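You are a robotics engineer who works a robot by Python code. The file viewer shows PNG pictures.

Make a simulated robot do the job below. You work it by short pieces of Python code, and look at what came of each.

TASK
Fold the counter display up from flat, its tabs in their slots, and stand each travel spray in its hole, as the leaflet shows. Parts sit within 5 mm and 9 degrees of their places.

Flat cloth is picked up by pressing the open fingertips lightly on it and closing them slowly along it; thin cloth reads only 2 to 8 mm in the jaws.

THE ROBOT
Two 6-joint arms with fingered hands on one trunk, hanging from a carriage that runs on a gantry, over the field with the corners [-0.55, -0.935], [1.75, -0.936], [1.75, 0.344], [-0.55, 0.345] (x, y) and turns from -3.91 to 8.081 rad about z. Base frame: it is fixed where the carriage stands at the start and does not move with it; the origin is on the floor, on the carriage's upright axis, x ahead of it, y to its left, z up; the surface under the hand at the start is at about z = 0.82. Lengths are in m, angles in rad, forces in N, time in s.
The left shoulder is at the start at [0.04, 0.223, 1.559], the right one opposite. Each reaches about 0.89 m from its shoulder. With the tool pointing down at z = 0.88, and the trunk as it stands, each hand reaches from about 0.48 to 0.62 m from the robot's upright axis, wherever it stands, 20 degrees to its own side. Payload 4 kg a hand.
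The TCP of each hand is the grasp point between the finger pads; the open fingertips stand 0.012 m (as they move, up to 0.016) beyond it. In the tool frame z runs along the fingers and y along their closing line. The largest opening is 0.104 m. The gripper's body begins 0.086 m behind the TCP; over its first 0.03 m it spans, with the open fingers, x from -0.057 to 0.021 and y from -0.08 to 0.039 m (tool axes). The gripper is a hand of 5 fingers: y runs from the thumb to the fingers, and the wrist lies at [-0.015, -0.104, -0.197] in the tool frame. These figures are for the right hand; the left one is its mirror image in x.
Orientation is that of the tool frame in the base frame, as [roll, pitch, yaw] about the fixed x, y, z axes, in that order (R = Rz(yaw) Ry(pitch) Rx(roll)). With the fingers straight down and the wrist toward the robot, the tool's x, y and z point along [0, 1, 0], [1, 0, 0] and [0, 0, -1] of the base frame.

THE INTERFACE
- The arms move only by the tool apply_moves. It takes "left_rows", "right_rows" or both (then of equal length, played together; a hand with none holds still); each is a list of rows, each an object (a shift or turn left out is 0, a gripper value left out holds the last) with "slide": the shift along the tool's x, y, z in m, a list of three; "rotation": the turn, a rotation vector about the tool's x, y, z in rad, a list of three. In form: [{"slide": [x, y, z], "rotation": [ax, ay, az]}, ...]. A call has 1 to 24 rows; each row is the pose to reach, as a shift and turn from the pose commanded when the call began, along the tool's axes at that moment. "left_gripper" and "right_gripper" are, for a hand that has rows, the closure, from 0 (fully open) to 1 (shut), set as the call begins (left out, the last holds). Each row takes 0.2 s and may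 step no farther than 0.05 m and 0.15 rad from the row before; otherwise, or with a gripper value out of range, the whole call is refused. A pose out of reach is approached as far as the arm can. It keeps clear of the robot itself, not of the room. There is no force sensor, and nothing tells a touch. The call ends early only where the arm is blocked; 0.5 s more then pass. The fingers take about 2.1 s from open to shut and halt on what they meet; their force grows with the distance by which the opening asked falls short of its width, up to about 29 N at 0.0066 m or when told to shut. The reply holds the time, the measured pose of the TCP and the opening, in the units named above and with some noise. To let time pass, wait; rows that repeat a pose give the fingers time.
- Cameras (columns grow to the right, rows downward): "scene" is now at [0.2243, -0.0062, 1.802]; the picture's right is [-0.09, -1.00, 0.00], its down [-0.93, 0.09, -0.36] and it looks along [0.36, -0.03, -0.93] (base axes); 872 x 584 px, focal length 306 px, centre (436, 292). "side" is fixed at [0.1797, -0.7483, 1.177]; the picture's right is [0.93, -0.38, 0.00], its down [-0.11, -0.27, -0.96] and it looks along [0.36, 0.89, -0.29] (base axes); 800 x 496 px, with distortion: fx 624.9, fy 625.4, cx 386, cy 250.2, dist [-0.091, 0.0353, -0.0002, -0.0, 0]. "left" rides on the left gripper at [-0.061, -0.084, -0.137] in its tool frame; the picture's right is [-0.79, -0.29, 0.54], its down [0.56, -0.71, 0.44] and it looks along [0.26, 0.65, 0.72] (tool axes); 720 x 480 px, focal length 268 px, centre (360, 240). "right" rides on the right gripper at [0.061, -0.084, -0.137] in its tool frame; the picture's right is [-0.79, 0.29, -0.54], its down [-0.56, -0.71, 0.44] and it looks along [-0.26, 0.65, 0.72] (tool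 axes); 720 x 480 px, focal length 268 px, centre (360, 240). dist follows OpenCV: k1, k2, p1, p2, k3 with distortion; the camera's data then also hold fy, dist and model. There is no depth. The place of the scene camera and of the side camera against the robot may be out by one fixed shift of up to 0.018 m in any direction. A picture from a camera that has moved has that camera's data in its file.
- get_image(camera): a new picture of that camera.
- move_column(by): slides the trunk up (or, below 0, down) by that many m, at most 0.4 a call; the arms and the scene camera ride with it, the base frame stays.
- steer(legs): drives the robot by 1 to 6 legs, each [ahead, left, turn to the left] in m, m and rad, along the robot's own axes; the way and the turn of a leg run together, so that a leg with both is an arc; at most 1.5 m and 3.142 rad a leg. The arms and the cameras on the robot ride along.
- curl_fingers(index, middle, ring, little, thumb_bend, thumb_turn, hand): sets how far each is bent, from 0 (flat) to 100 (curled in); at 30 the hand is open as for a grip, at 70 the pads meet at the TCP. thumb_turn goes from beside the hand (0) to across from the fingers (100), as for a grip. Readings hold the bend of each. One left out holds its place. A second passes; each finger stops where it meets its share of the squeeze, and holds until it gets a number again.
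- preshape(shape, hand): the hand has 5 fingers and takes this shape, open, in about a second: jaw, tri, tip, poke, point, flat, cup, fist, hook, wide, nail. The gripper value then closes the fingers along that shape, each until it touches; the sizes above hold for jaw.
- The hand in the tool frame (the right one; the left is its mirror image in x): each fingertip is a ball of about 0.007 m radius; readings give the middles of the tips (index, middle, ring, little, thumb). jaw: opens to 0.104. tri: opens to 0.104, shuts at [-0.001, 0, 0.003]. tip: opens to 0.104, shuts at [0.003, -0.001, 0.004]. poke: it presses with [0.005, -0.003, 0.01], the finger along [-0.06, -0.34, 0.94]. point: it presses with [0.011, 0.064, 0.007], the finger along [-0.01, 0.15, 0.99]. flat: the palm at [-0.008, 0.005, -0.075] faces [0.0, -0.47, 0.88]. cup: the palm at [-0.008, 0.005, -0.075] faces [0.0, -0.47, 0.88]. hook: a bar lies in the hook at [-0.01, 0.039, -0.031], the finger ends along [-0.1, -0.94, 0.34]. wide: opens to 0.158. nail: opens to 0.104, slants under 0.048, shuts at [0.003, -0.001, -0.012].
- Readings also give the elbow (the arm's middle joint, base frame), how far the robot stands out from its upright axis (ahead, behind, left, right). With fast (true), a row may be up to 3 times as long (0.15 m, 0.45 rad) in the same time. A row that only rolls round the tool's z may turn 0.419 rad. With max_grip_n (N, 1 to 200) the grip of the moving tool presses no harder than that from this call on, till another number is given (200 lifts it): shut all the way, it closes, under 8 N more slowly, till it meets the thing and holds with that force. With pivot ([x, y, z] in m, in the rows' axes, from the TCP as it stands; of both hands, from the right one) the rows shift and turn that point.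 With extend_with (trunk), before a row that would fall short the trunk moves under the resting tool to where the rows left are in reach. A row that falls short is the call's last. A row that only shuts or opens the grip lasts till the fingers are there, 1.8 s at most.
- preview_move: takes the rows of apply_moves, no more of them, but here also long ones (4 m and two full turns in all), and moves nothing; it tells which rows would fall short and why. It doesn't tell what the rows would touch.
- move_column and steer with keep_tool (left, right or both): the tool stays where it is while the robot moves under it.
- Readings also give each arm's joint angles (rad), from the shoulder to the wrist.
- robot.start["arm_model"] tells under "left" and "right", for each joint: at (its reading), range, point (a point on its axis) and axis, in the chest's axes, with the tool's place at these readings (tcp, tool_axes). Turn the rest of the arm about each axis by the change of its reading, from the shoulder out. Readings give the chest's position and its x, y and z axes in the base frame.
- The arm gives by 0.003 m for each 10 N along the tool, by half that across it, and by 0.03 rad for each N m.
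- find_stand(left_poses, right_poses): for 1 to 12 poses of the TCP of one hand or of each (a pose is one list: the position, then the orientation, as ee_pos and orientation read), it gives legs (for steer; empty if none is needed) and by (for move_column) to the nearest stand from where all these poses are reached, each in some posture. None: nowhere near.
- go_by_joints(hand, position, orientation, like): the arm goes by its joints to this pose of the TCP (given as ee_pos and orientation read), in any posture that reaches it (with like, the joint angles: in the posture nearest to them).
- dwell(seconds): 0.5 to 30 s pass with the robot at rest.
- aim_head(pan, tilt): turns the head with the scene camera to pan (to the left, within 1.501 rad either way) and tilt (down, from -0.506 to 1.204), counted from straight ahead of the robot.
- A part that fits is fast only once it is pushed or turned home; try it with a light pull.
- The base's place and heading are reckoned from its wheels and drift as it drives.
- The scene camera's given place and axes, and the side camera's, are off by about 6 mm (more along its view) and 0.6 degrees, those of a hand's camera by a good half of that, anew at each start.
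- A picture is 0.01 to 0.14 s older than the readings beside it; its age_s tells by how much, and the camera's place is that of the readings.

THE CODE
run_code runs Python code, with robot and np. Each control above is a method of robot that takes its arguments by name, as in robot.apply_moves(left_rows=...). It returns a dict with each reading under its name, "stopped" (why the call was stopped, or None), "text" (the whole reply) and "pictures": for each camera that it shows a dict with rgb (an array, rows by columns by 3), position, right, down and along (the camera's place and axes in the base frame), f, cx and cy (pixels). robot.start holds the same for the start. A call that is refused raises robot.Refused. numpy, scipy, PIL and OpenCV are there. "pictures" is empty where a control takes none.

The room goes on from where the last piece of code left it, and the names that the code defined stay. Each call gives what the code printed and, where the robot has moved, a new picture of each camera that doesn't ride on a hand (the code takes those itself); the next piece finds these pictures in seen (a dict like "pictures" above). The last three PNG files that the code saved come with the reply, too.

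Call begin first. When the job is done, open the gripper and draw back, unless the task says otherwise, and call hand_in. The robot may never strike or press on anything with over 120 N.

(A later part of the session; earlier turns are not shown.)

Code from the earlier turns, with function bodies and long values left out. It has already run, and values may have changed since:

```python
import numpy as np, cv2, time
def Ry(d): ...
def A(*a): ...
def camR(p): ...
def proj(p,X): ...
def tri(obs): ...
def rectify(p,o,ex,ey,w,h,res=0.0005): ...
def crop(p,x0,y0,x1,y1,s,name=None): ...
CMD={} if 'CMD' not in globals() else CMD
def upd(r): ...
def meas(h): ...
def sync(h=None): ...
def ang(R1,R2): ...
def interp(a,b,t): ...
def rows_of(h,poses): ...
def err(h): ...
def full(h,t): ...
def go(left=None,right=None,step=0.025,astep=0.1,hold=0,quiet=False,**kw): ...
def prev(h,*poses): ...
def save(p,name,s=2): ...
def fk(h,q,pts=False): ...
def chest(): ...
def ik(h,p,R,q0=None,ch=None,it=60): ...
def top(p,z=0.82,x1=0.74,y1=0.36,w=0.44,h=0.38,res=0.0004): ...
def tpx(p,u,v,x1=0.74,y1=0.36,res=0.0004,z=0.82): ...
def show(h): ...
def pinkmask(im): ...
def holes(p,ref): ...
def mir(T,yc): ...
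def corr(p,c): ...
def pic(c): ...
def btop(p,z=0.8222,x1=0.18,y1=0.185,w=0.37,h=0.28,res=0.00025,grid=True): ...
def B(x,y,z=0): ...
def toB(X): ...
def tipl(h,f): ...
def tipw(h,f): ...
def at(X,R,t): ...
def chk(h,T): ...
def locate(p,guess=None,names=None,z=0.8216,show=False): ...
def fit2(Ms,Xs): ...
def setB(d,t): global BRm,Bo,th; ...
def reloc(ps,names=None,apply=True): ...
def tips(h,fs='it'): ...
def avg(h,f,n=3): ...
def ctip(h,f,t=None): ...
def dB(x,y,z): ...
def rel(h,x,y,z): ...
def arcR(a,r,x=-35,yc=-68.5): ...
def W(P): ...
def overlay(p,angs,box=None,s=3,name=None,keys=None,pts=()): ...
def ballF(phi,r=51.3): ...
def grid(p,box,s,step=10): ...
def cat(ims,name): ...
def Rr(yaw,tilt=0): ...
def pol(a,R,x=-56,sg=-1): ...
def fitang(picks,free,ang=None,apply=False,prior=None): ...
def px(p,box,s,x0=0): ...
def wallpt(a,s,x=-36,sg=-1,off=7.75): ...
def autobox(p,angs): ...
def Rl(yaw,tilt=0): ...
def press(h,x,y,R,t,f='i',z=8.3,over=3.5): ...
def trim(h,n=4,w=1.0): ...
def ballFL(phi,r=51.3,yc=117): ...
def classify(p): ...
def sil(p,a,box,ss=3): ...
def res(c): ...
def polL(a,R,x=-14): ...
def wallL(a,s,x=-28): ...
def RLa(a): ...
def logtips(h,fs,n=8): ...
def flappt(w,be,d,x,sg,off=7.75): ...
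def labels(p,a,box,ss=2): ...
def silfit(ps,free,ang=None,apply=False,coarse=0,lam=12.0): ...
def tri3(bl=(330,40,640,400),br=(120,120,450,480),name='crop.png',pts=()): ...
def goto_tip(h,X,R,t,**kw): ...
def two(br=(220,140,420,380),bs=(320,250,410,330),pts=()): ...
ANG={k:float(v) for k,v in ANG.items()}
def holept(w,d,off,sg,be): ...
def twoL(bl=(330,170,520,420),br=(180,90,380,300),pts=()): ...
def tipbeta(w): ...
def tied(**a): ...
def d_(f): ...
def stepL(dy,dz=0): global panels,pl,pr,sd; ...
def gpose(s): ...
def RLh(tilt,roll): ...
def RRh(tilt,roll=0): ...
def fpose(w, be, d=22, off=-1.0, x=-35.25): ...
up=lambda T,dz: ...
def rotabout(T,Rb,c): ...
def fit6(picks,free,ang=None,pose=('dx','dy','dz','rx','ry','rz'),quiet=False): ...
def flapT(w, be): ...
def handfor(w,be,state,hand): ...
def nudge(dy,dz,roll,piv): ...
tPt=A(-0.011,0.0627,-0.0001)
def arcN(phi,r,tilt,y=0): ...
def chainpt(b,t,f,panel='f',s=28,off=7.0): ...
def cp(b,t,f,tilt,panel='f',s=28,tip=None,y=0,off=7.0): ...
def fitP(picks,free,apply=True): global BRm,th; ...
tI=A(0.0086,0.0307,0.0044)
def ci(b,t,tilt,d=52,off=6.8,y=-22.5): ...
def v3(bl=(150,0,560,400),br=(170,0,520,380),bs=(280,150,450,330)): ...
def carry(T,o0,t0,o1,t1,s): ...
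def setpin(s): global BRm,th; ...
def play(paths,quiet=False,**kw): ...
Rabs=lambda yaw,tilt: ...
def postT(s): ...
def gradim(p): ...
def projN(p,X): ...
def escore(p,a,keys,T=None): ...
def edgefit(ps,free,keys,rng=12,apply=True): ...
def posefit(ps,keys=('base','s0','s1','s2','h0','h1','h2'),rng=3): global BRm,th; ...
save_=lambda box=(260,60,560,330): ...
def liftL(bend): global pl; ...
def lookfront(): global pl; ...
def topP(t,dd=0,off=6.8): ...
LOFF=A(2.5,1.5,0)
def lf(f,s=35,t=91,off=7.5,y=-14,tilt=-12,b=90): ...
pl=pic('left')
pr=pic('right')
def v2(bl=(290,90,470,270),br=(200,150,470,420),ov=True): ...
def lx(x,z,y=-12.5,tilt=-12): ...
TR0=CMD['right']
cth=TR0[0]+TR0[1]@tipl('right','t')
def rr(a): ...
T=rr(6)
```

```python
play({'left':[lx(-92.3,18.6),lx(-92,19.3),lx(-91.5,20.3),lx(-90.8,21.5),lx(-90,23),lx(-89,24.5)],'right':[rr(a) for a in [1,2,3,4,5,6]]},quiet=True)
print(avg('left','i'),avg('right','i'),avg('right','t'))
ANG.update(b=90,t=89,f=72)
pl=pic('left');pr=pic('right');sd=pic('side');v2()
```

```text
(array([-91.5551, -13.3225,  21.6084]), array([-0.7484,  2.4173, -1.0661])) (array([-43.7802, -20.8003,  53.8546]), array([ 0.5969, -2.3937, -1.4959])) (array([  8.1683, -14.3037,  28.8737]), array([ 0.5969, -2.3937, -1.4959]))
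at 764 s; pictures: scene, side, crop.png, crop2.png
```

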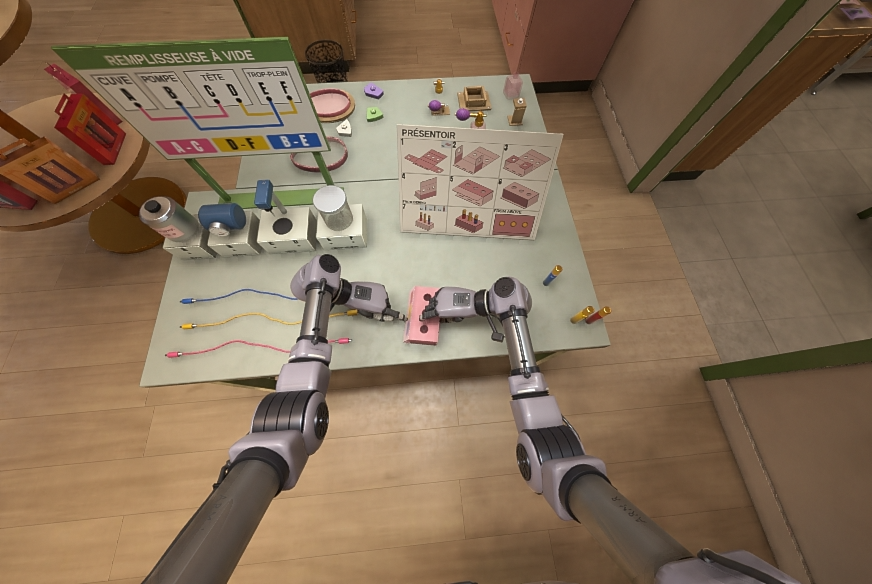

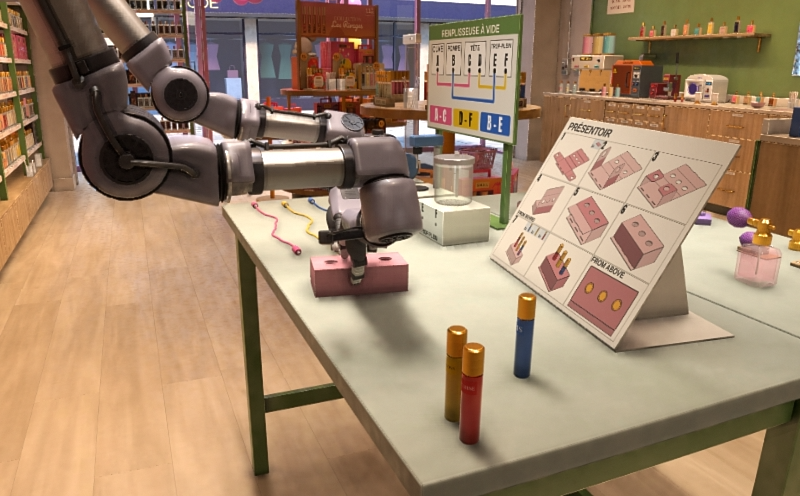

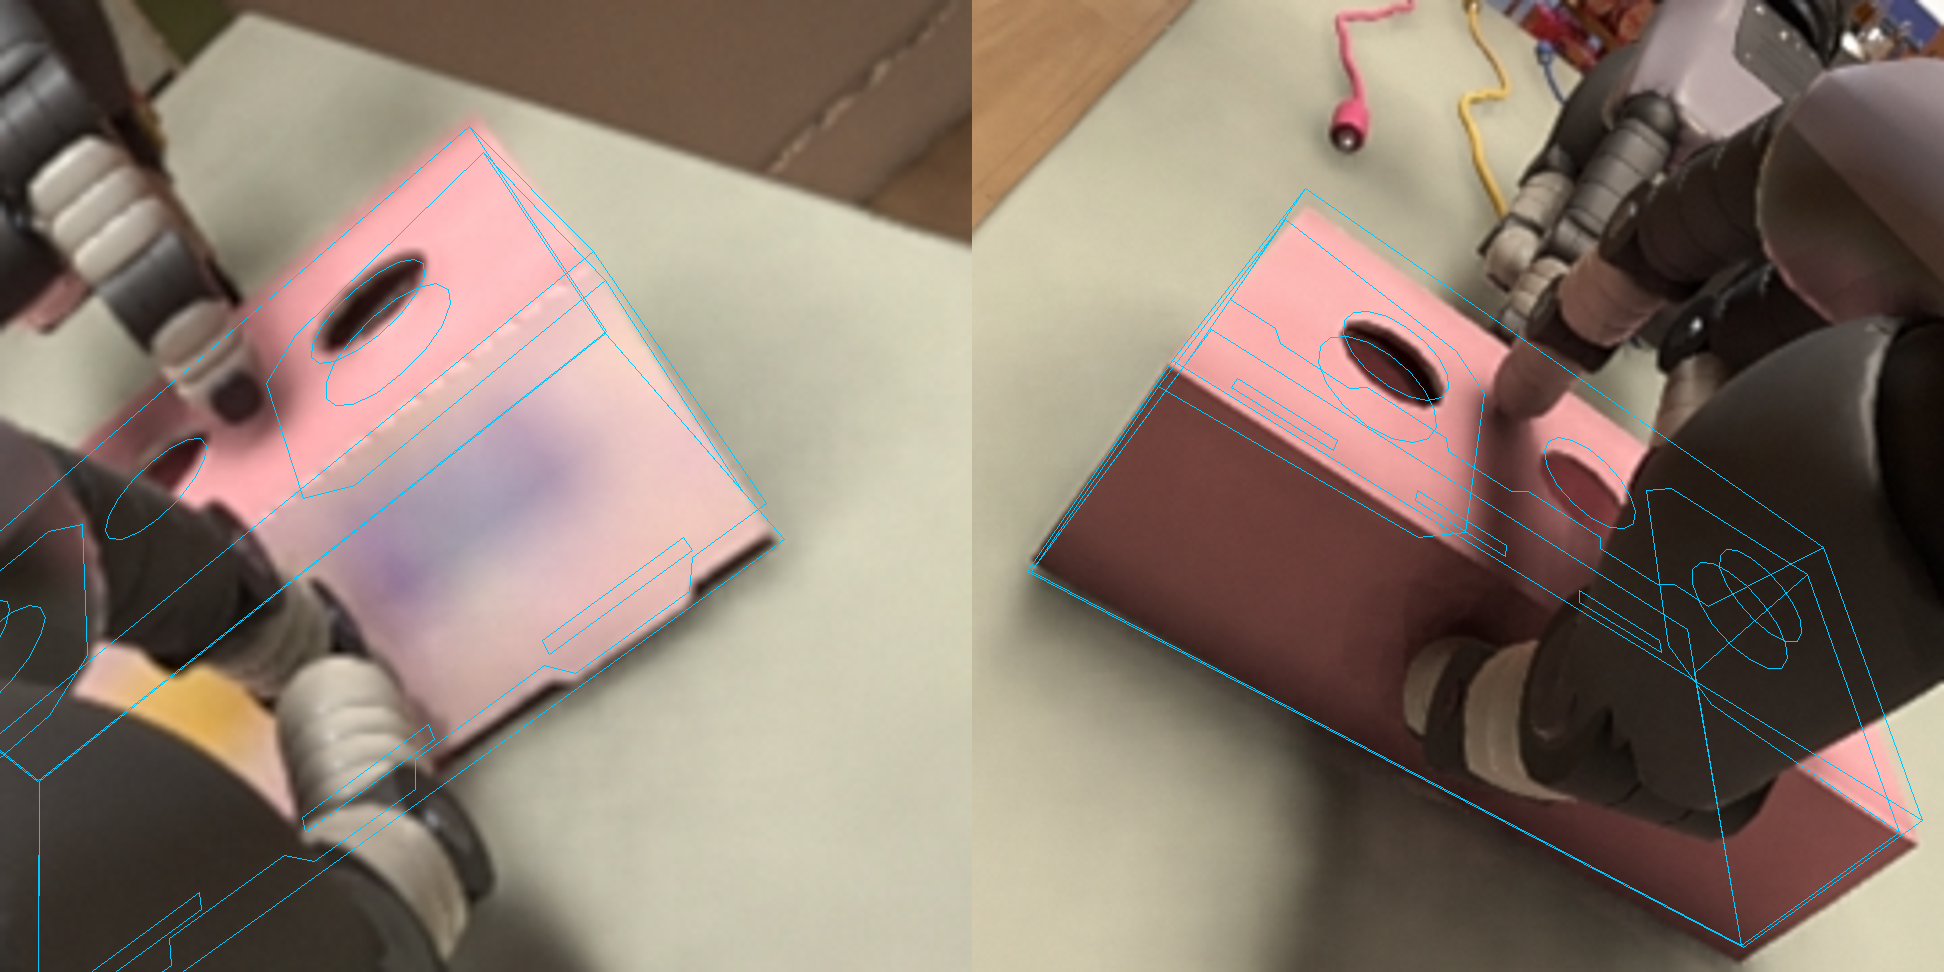

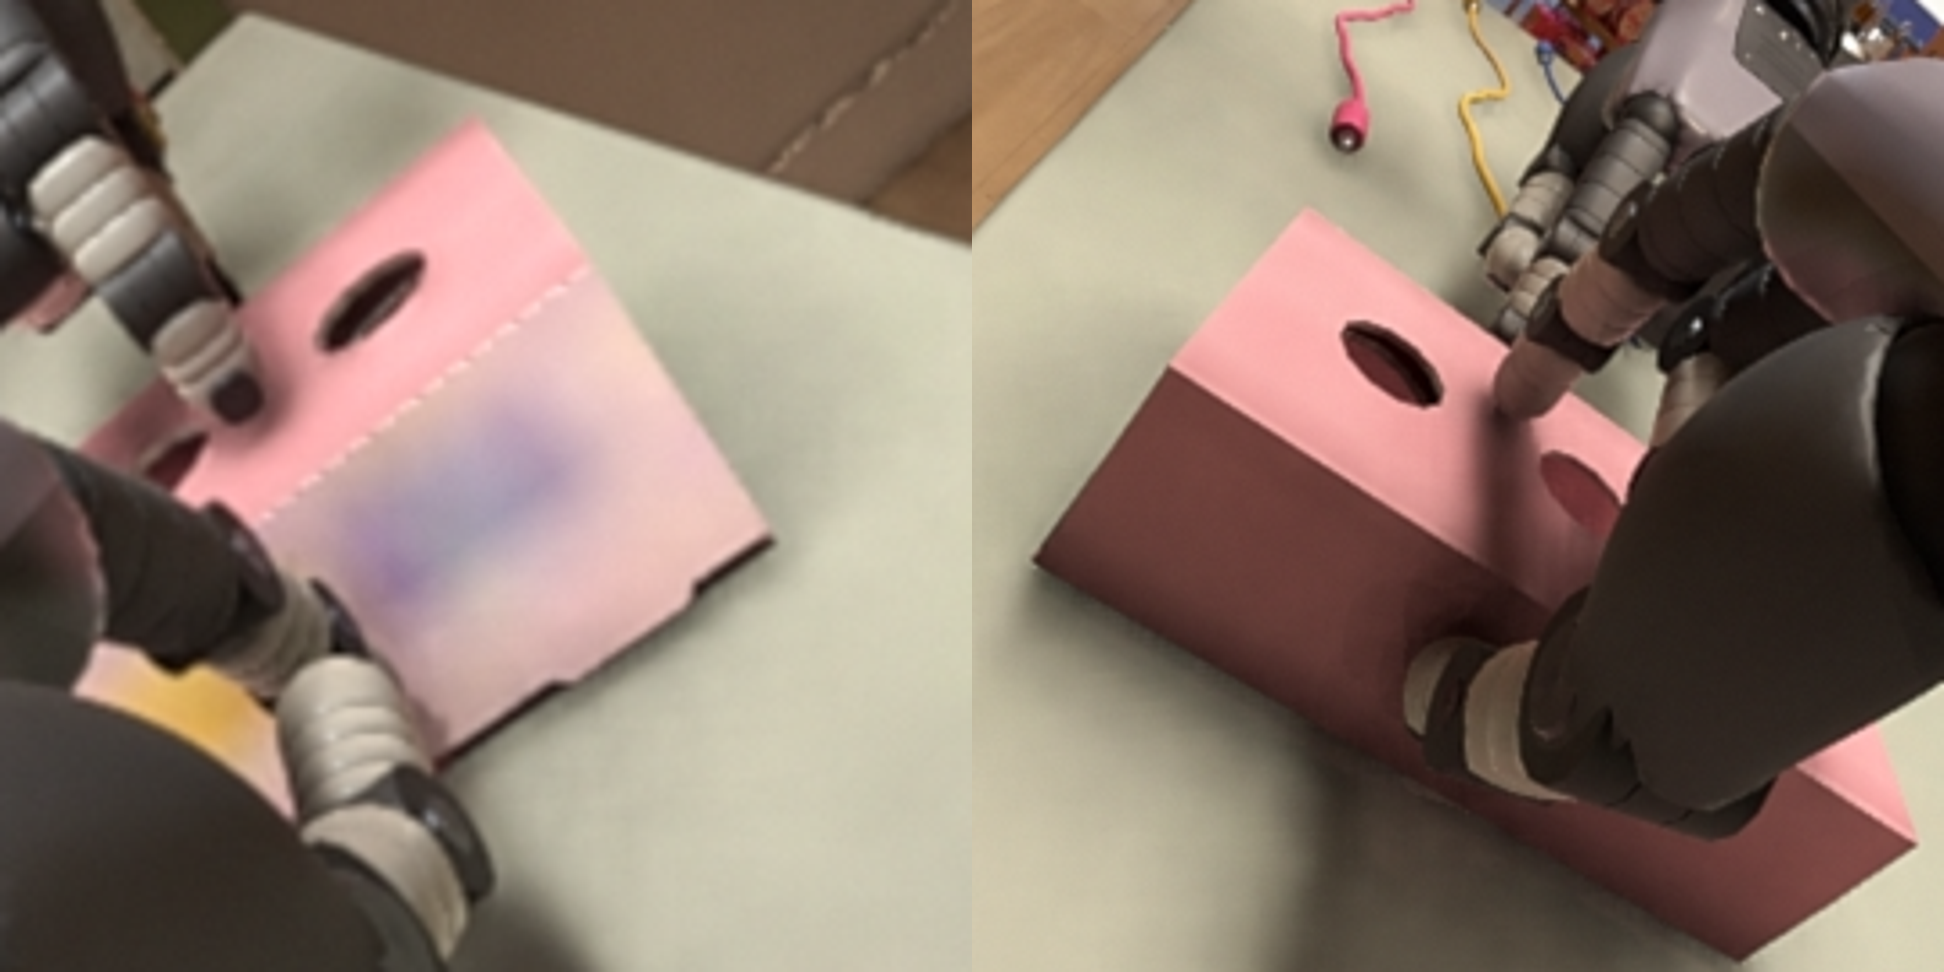

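```python
a=px(pl,(290,90,470,270),5.4); b_=px(pr,(200,150,470,420),3.6,972)
picks=[a('back',2,478,115),a('top',2,588,268),a('front',14,768,532),a('base',2,775,543),a('front',12,690,598),a('front',11,574,684),a('h2',None,371,301),
 b_('back',3,1034,560),b_('back',2,1171,365),b_('top',2,1309,207),b_('back',1,1916,844),b_('back',0,1742,962),b_('h2',None,1391,363)]
_=fit6(picks,['b','t','f'],pose=('dx','dy','rz'))
_=fit6(picks,['b','t','f'])
_=fit6(picks[7:],['b','t'],pose=('dx','dy','rz'))
cat([crop(pl,380,160,450,230,13)],'crop2.png')
```

```text
{'b': 87.1, 't': 93.6, 'f': 67.6, 'dx': 0.6, 'dy': -0.8, 'rz': -1.6} res [-1.   1.4  1.   0.2 -0.6 -2.   0.8  1.5 -0.6  1.7 -0.3  0.5 -0.5  2.3 -1.8  0.7 -1.9 -1.3 -1.6 -1.5  3.3  0.   0.1 -0.6  0.6  0.3]
{'b': 88.1, 't': 93.6, 'f': 68.4, 'dx': 0.1, 'dy': -0.8, 'dz': -0.4, 'rx': -0.5, 'ry': 1.0, 'rz': -1.4} res [-1.5  1.5  0.6  0.3 -0.6 -2.3  0.1 -0.1 -0.5  1.5  0.   0.4 -0.7  2.7 -1.3  0.2 -0.7 -1.4 -1.1 -1.6  2.2  0.3 -1.1 -0.7  1.1  0.4]
{'b': 87.4, 't': 94.0, 'dx': 0.1, 'dy': -0.4, 'rz': -1.9} res [-0.2  0.  -0.3 -1.8 -0.8 -0.4  3.7 -0.   0.5 -0.3  1.3  0.6]
at 764 s; pictures: crop2.png
```

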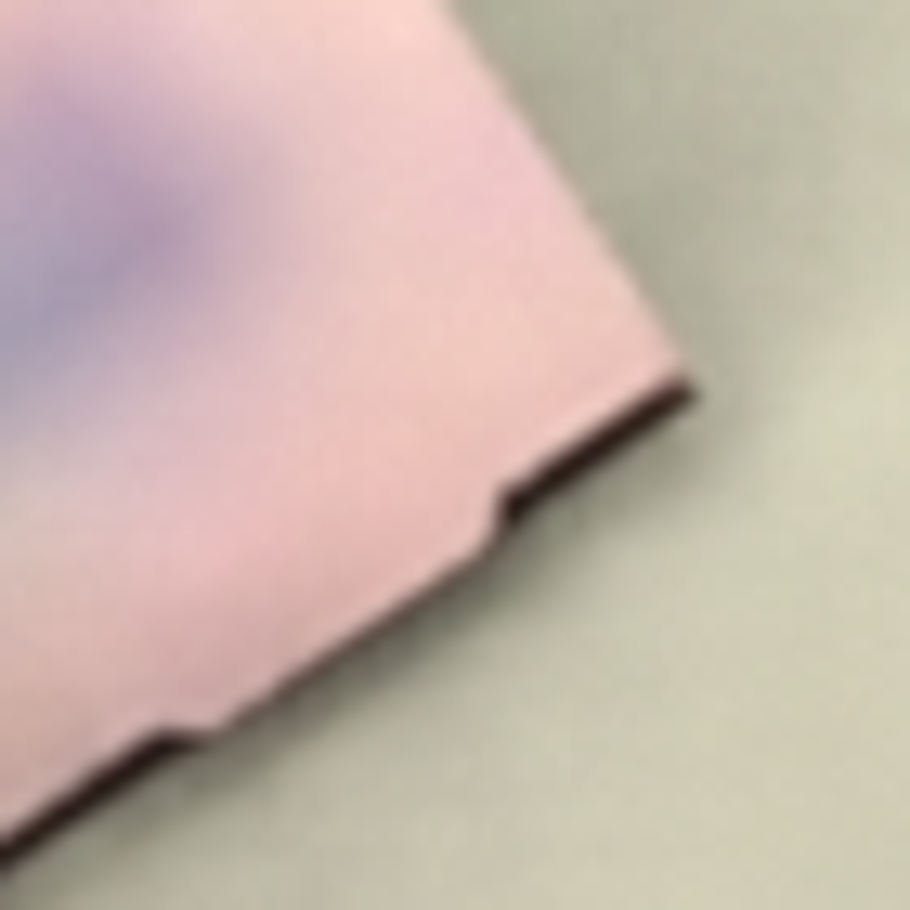

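```python
fitP(picks,['b','t','f'])
print(ctip('left','i',tPt))
R=CMD['left'][1]
play({'left':[(rel('left',1*k,-0.3*k,0.6*k),R) for k in [1,2,3,4]]},quiet=True)
print(avg('left','i'),avg('right','i'),avg('right','t'))
ANG.update(f=76)
pl=pic('left');pr=pic('right');sd=pic('side');v2()
```

```text
{'b': 87.1, 't': 93.6, 'f': 67.6, 'dx': 0.6, 'dy': -0.8, 'rz': -1.6} res [-1.   1.4  1.   0.2 -0.6 -2.   0.8  1.5 -0.6  1.7 -0.3  0.5 -0.5  2.3 -1.8  0.7 -1.9 -1.3 -1.6 -1.5  3.3  0.   0.1 -0.6  0.6  0.3]
[-89.2064 -14.1138  24.5   ]
(array([-90.5664, -17.9853,  26.513 ]), array([-1.598 ,  3.3611,  0.9339])) (array([-43.4461, -20.9292,  53.8431]), array([ 0.7969, -2.7937, -1.3959])) (array([  5.2277, -14.4596,  31.3665]), array([ 0.7969, -2.7937, -1.3959]))
at 765 s; pictures: scene, side, crop.png, crop2.png
```

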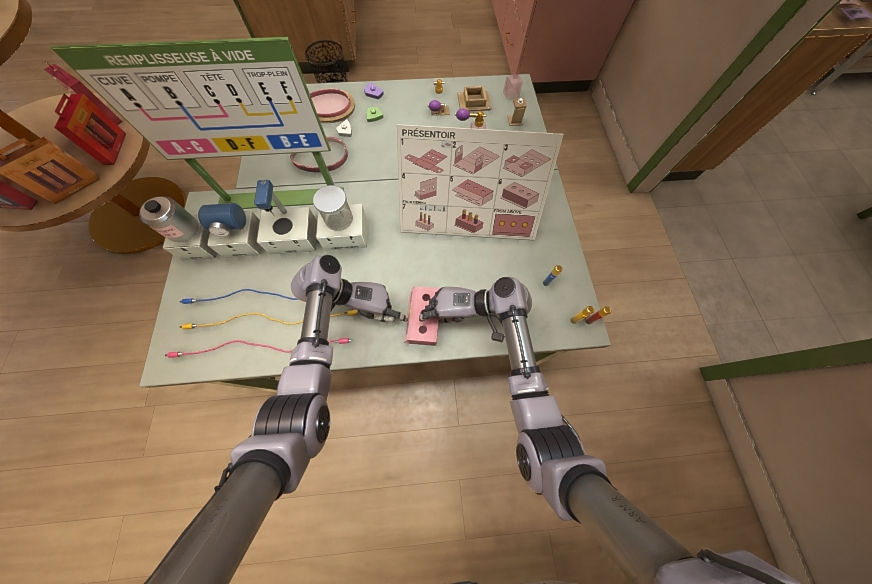

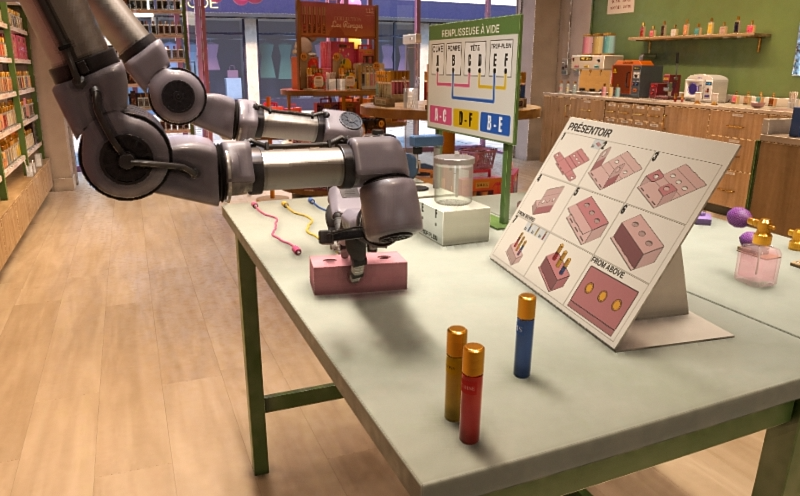

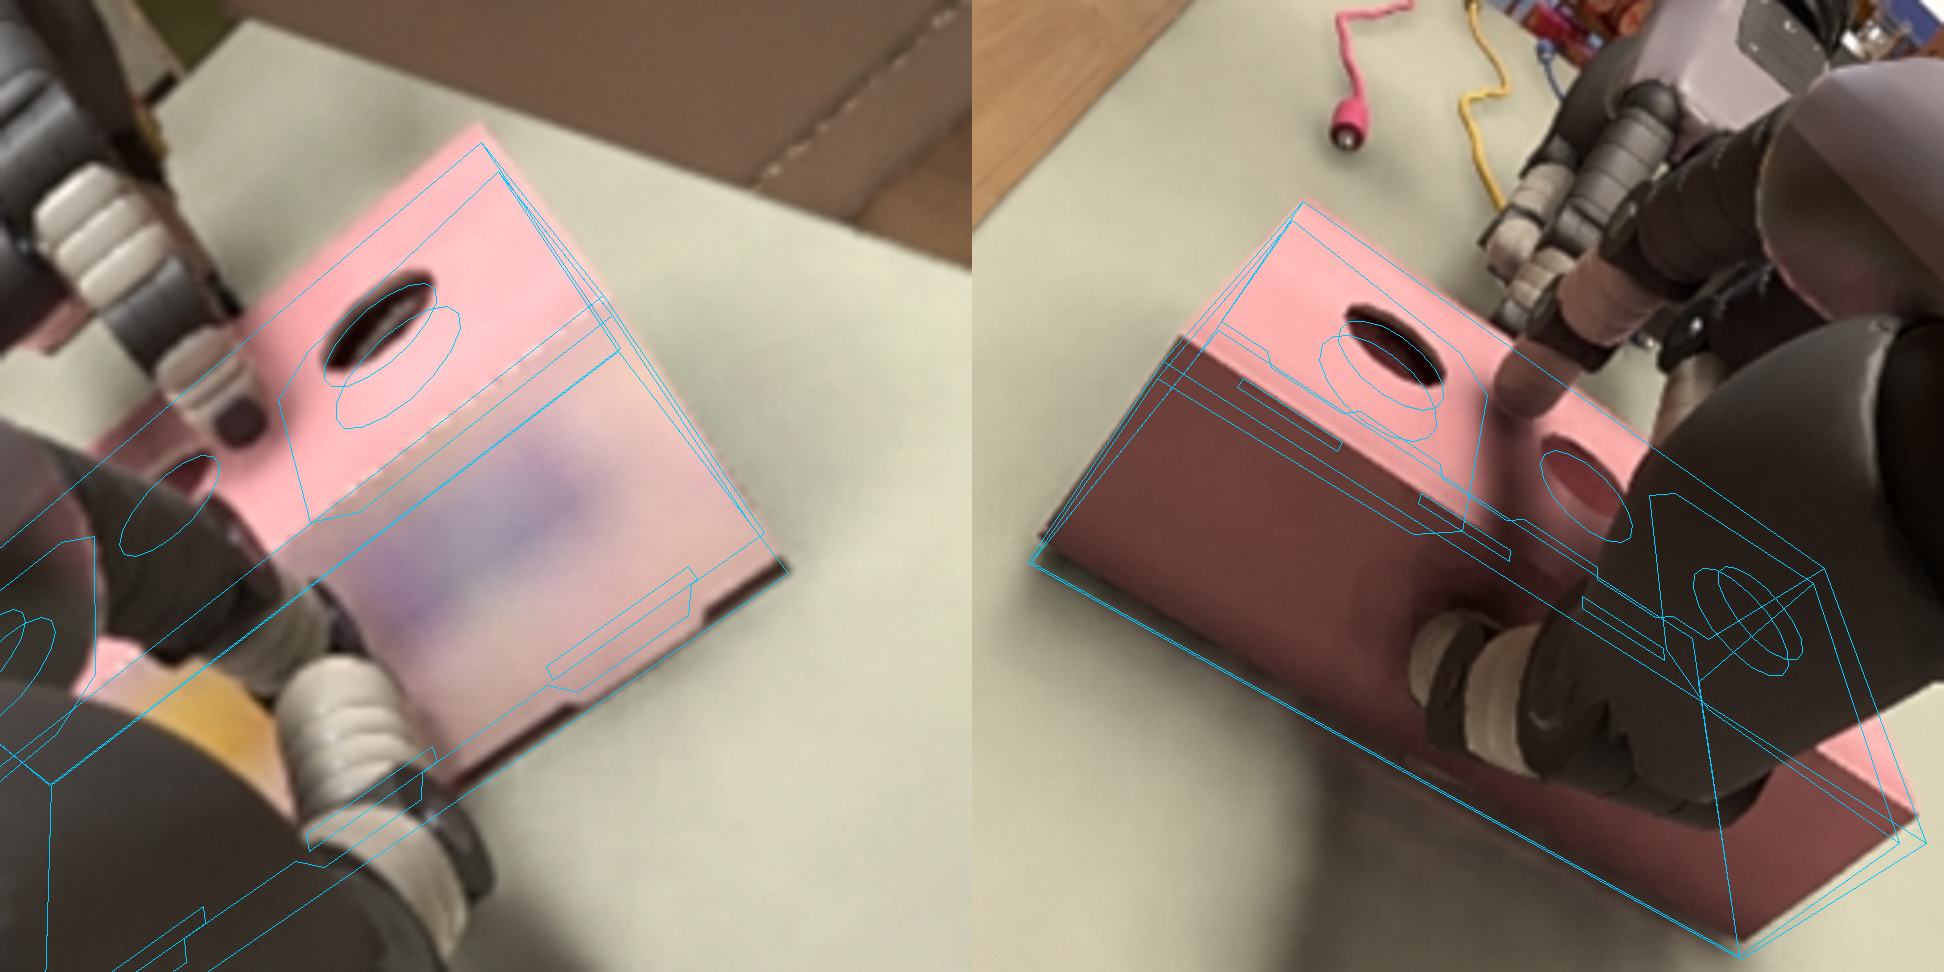

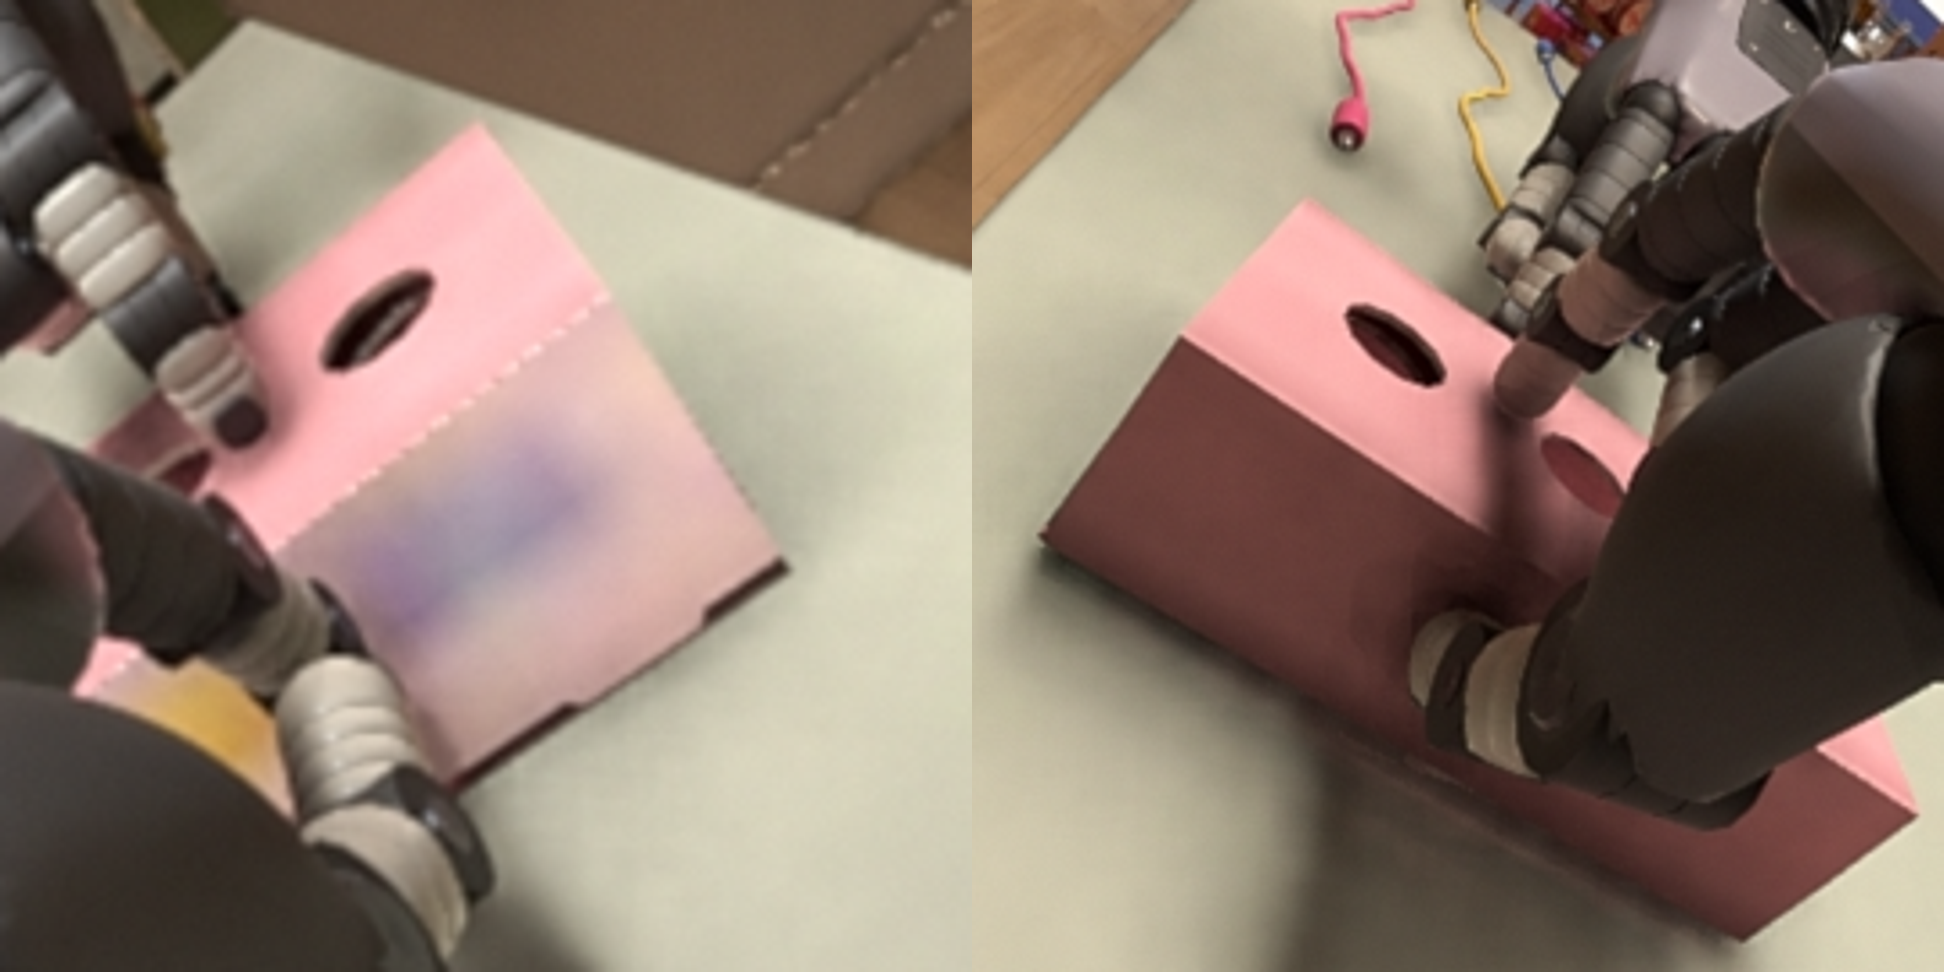

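```python
a=px(pl,(290,90,470,270),5.4); b_=px(pr,(200,150,470,420),3.6,972)
picks=[a('back',2,481,122),a('top',2,608,294),a('front',14,779,553),a('base',2,791,569),a('front',12,703,622),a('front',11,584,708),a('h2',None,379,321),
 b_('back',3,1040,539),b_('back',2,1182,334),b_('top',2,1306,198),b_('back',1,1918,815),b_('back',0,1742,942),b_('h2',None,1395,346)]
m=fit6(picks,['b','t','f'])
cat([crop(pl,380,160,450,230,13),crop(sd,295,240,425,310,7)],'crop2.png'); show('right'); show('left')
```

```text
{'b': 88.1, 't': 93.6, 'f': 70.8, 'dx': -2.2, 'dy': -0.9, 'dz': 2.4, 'rx': -0.4, 'ry': -0.6, 'rz': 0.0} res [-0.4  1.7  0.6  0.4  0.3 -1.9  0.4 -0.2 -0.1  1.   0.9 -0.3 -0.1  2.1 -0.6 -0.  -0.4 -0.4  0.3 -1.7  2.3  0.9  0.2 -0.3  1.1  0.3]
right fingers [51.0, 93.0, 95.0, 96.0, 58.0, 100.0] 0.04 [[7.5, 30.9, 4.9], [-9.9, -2.7, -46.2], [-26.5, -6.7, -55.4], [-42.4, -8.8, -61.9], [2.2, -22.8, 2.8]]
left point [31.0, 100.0, 100.0, 100.0, 98.0, 88.0] 0.0961 [[-11.2, 60.2, 0.8], [10.3, -6.6, -56.7], [26.1, -10.3, -62.4], [42.1, -10.0, -66.8], [-16.6, 30.1, -26.7]]
at 765 s; pictures: crop2.png
```

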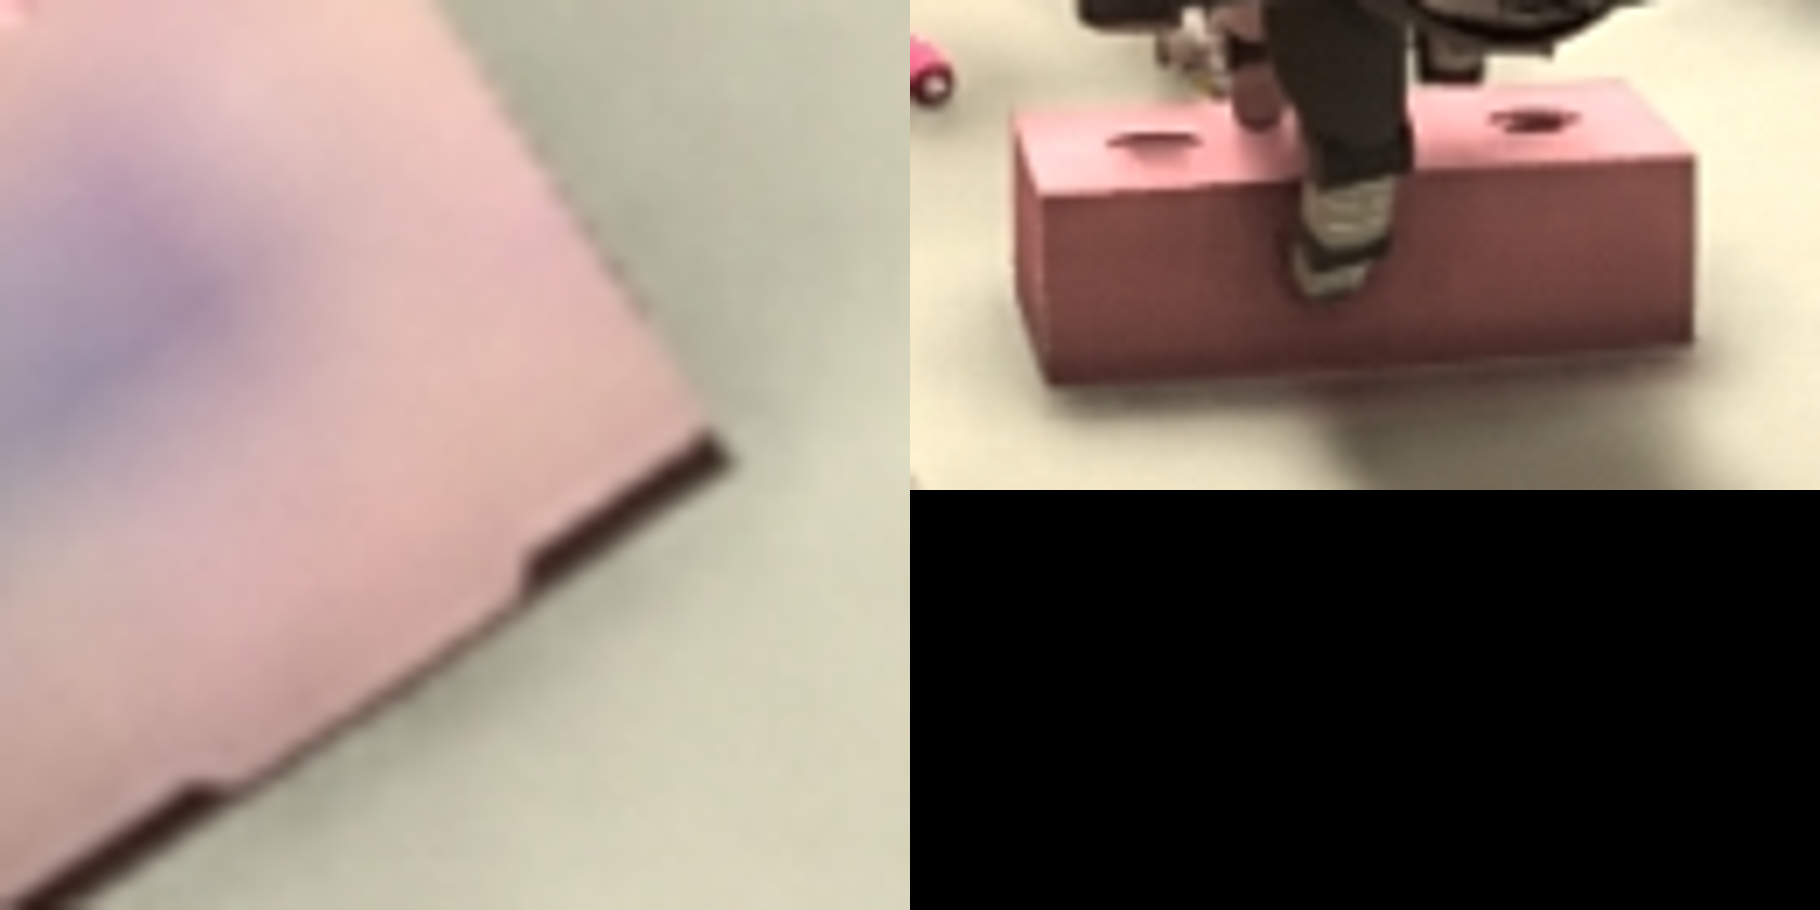

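```python
R=CMD['left'][1]; RR=CMD['right'][1]
play({'left':[(rel('left',x,0,z),R) for x,z in [(0.2,0.8),(0.5,1.6),(1.2,2.2),(2,2.5),(3,2.7)]],'right':[(rel('right',0,0,z),RR) for z in [0.7,1.4,2,2,2]]},quiet=True)
print(avg('left','i'),avg('right','i'),avg('right','t')); show('right')
ANG.update(f=77)
pl=pic('left');pr=pic('right');sd=pic('side');v2(ov=False)
cat([crop(pl,380,160,450,230,13),crop(sd,295,240,425,310,7)],'crop.png')
```

```text
(array([-86.9511, -18.107 ,  28.8905]), array([-1.6976,  4.3191, -0.7661])) (array([-44.7279, -21.1461,  55.4431]), array([ 0.7969, -1.4937, -1.7959])) (array([  9.5459, -14.0419,  29.8864]), array([ 0.7969, -1.4937, -1.7959]))
right fingers [51.0, 93.0, 95.0, 96.0, 53.0, 100.0] 0.046 [[7.5, 30.9, 4.9], [-9.9, -2.7, -46.2], [-26.5, -6.7, -55.4], [-42.4, -8.8, -61.9], [1.7, -29.2, 3.0]]
at 767 s; pictures: scene, side, crop2.png, crop.png
```

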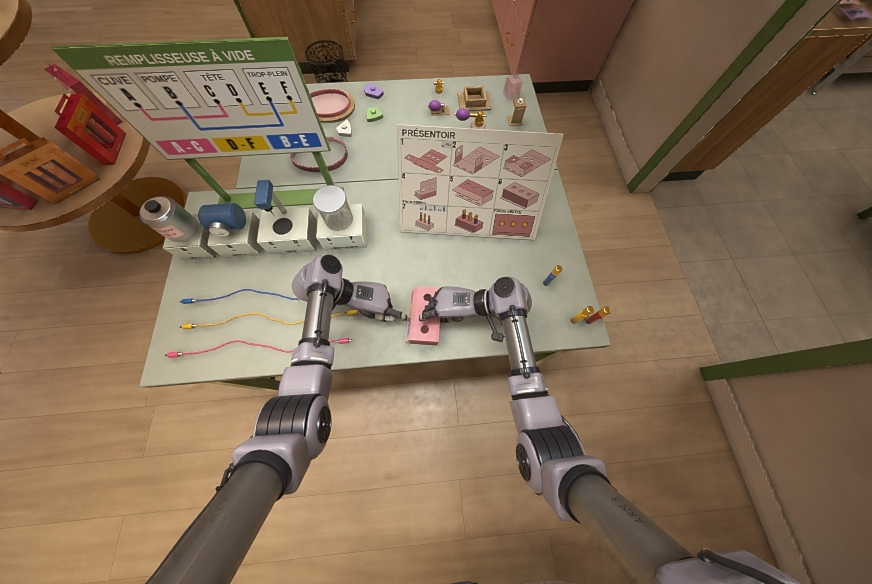

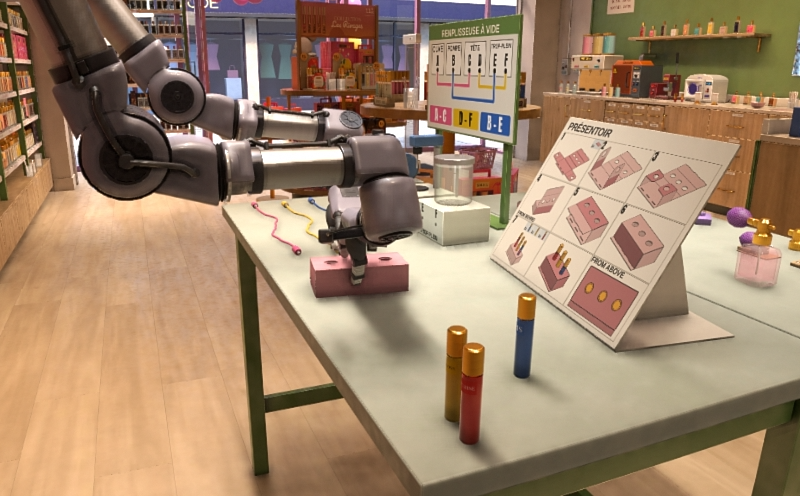

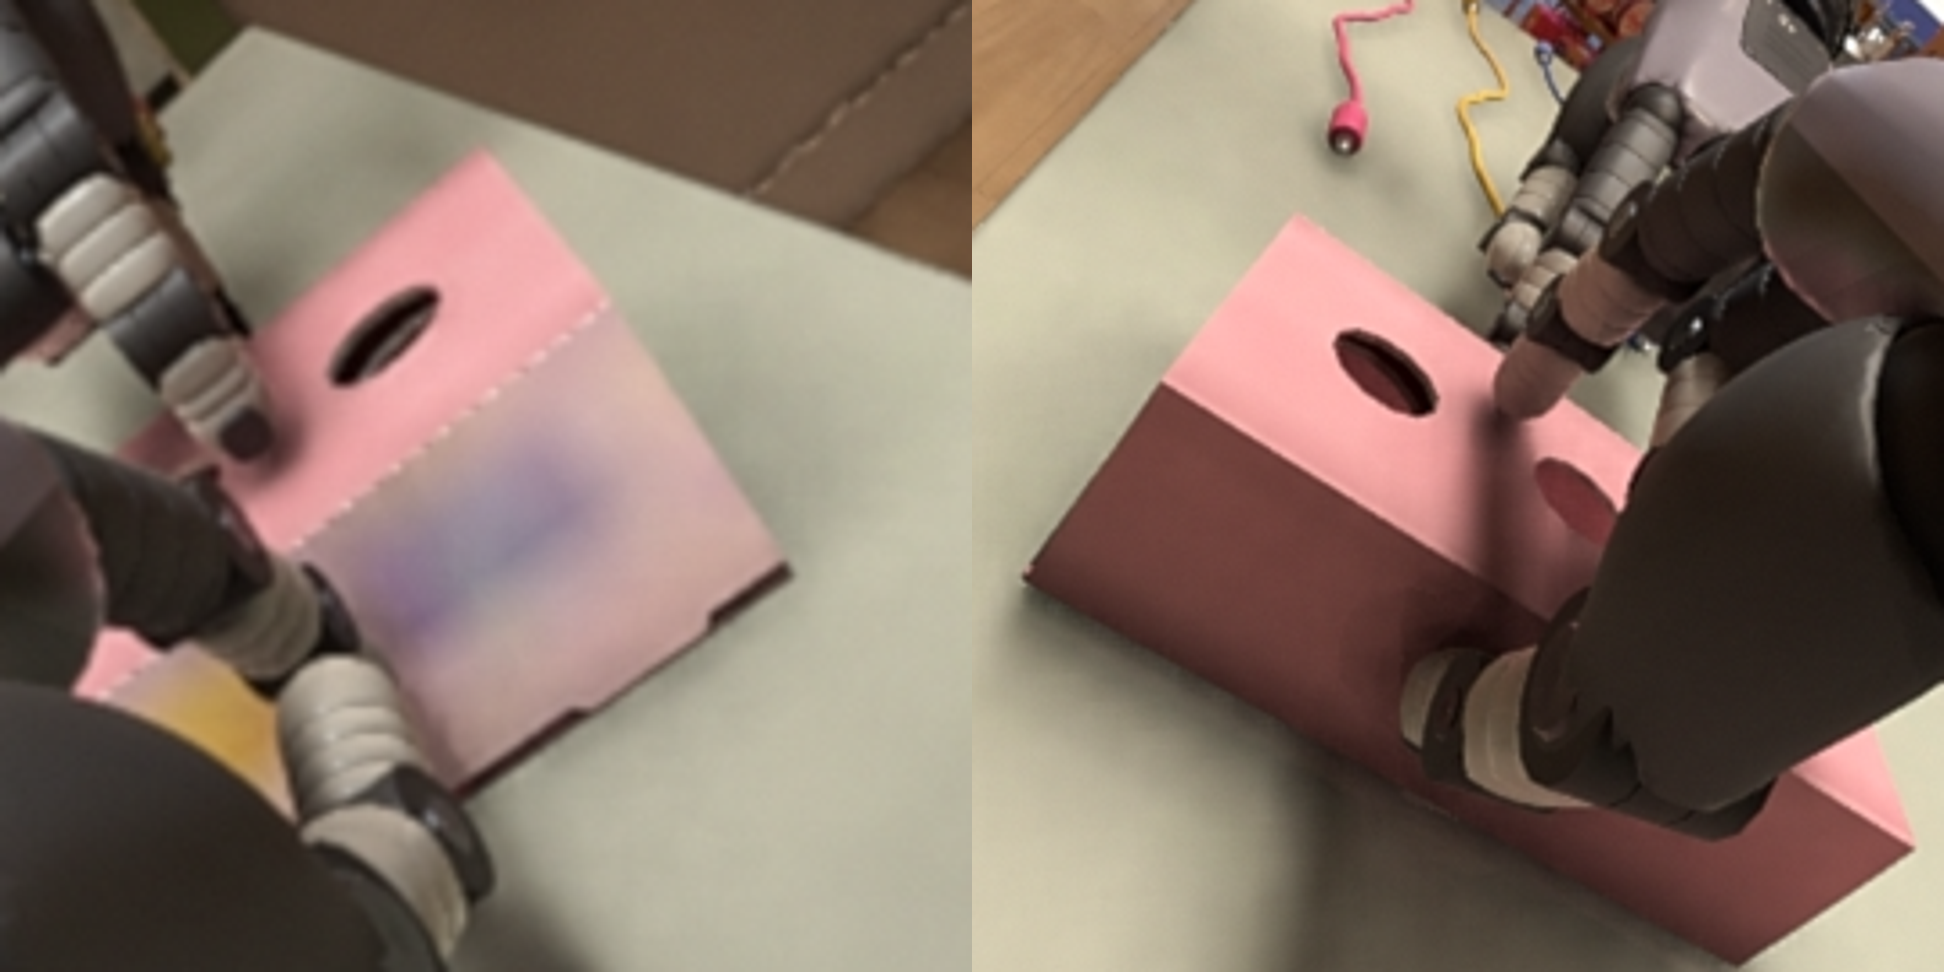

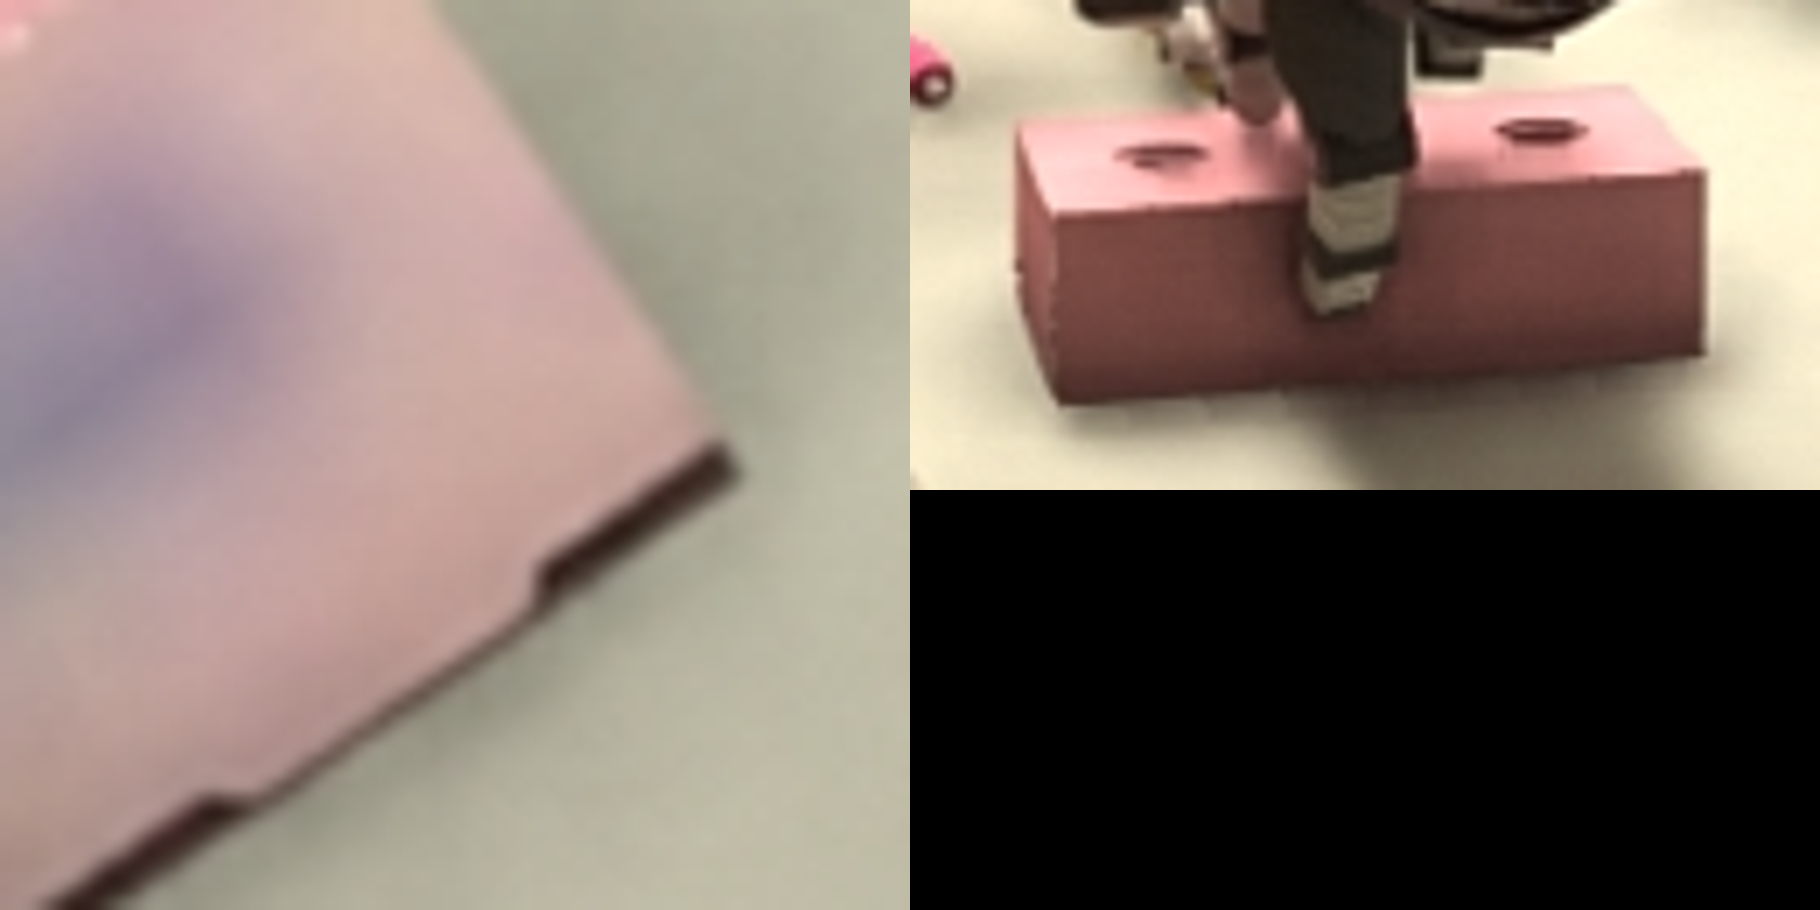

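```python
print(ctip('left','i',tPt))
pts=[(-84,28.5,-15.5),(-86.5,27,-16),(-89,25.5,-16.5),(-91,23.5,-17.5),(-92.5,21,-18.5),(-94,18.5,-19.5),(-95.5,16,-20.5),(-97,13.5,-21),(-98,11.5,-21)]
play({'left':[lx(x,z,y) for x,z,y in pts]},quiet=True)
print(avg('left','i'),avg('right','i'),avg('right','t')); show('right')
ANG.update(b=88,t=93,f=60)
pl=pic('left');pr=pic('right');sd=pic('side');v2()
```

```text
[-82.2064 -15.3138  29.6   ]
(array([-101.6398,  -23.1309,    9.7439]), array([-1.6388,  3.3535, -1.3661])) (array([-45.2221, -20.9423,  55.8843]), array([ 1.0969, -0.9937, -1.4959])) (array([ 10.385 , -11.9785,  28.8378]), array([ 1.0969, -0.9937, -1.4959]))
right fingers [51.0, 93.0, 95.0, 96.0, 51.0, 100.0] 0.0478 [[7.5, 30.9, 4.9], [-9.9, -2.7, -46.2], [-26.5, -6.7, -55.4], [-42.4, -8.8, -61.9], [-0.1, -31.1, 3.4]]
at 769 s; pictures: scene, side, crop.png, crop2.png
```

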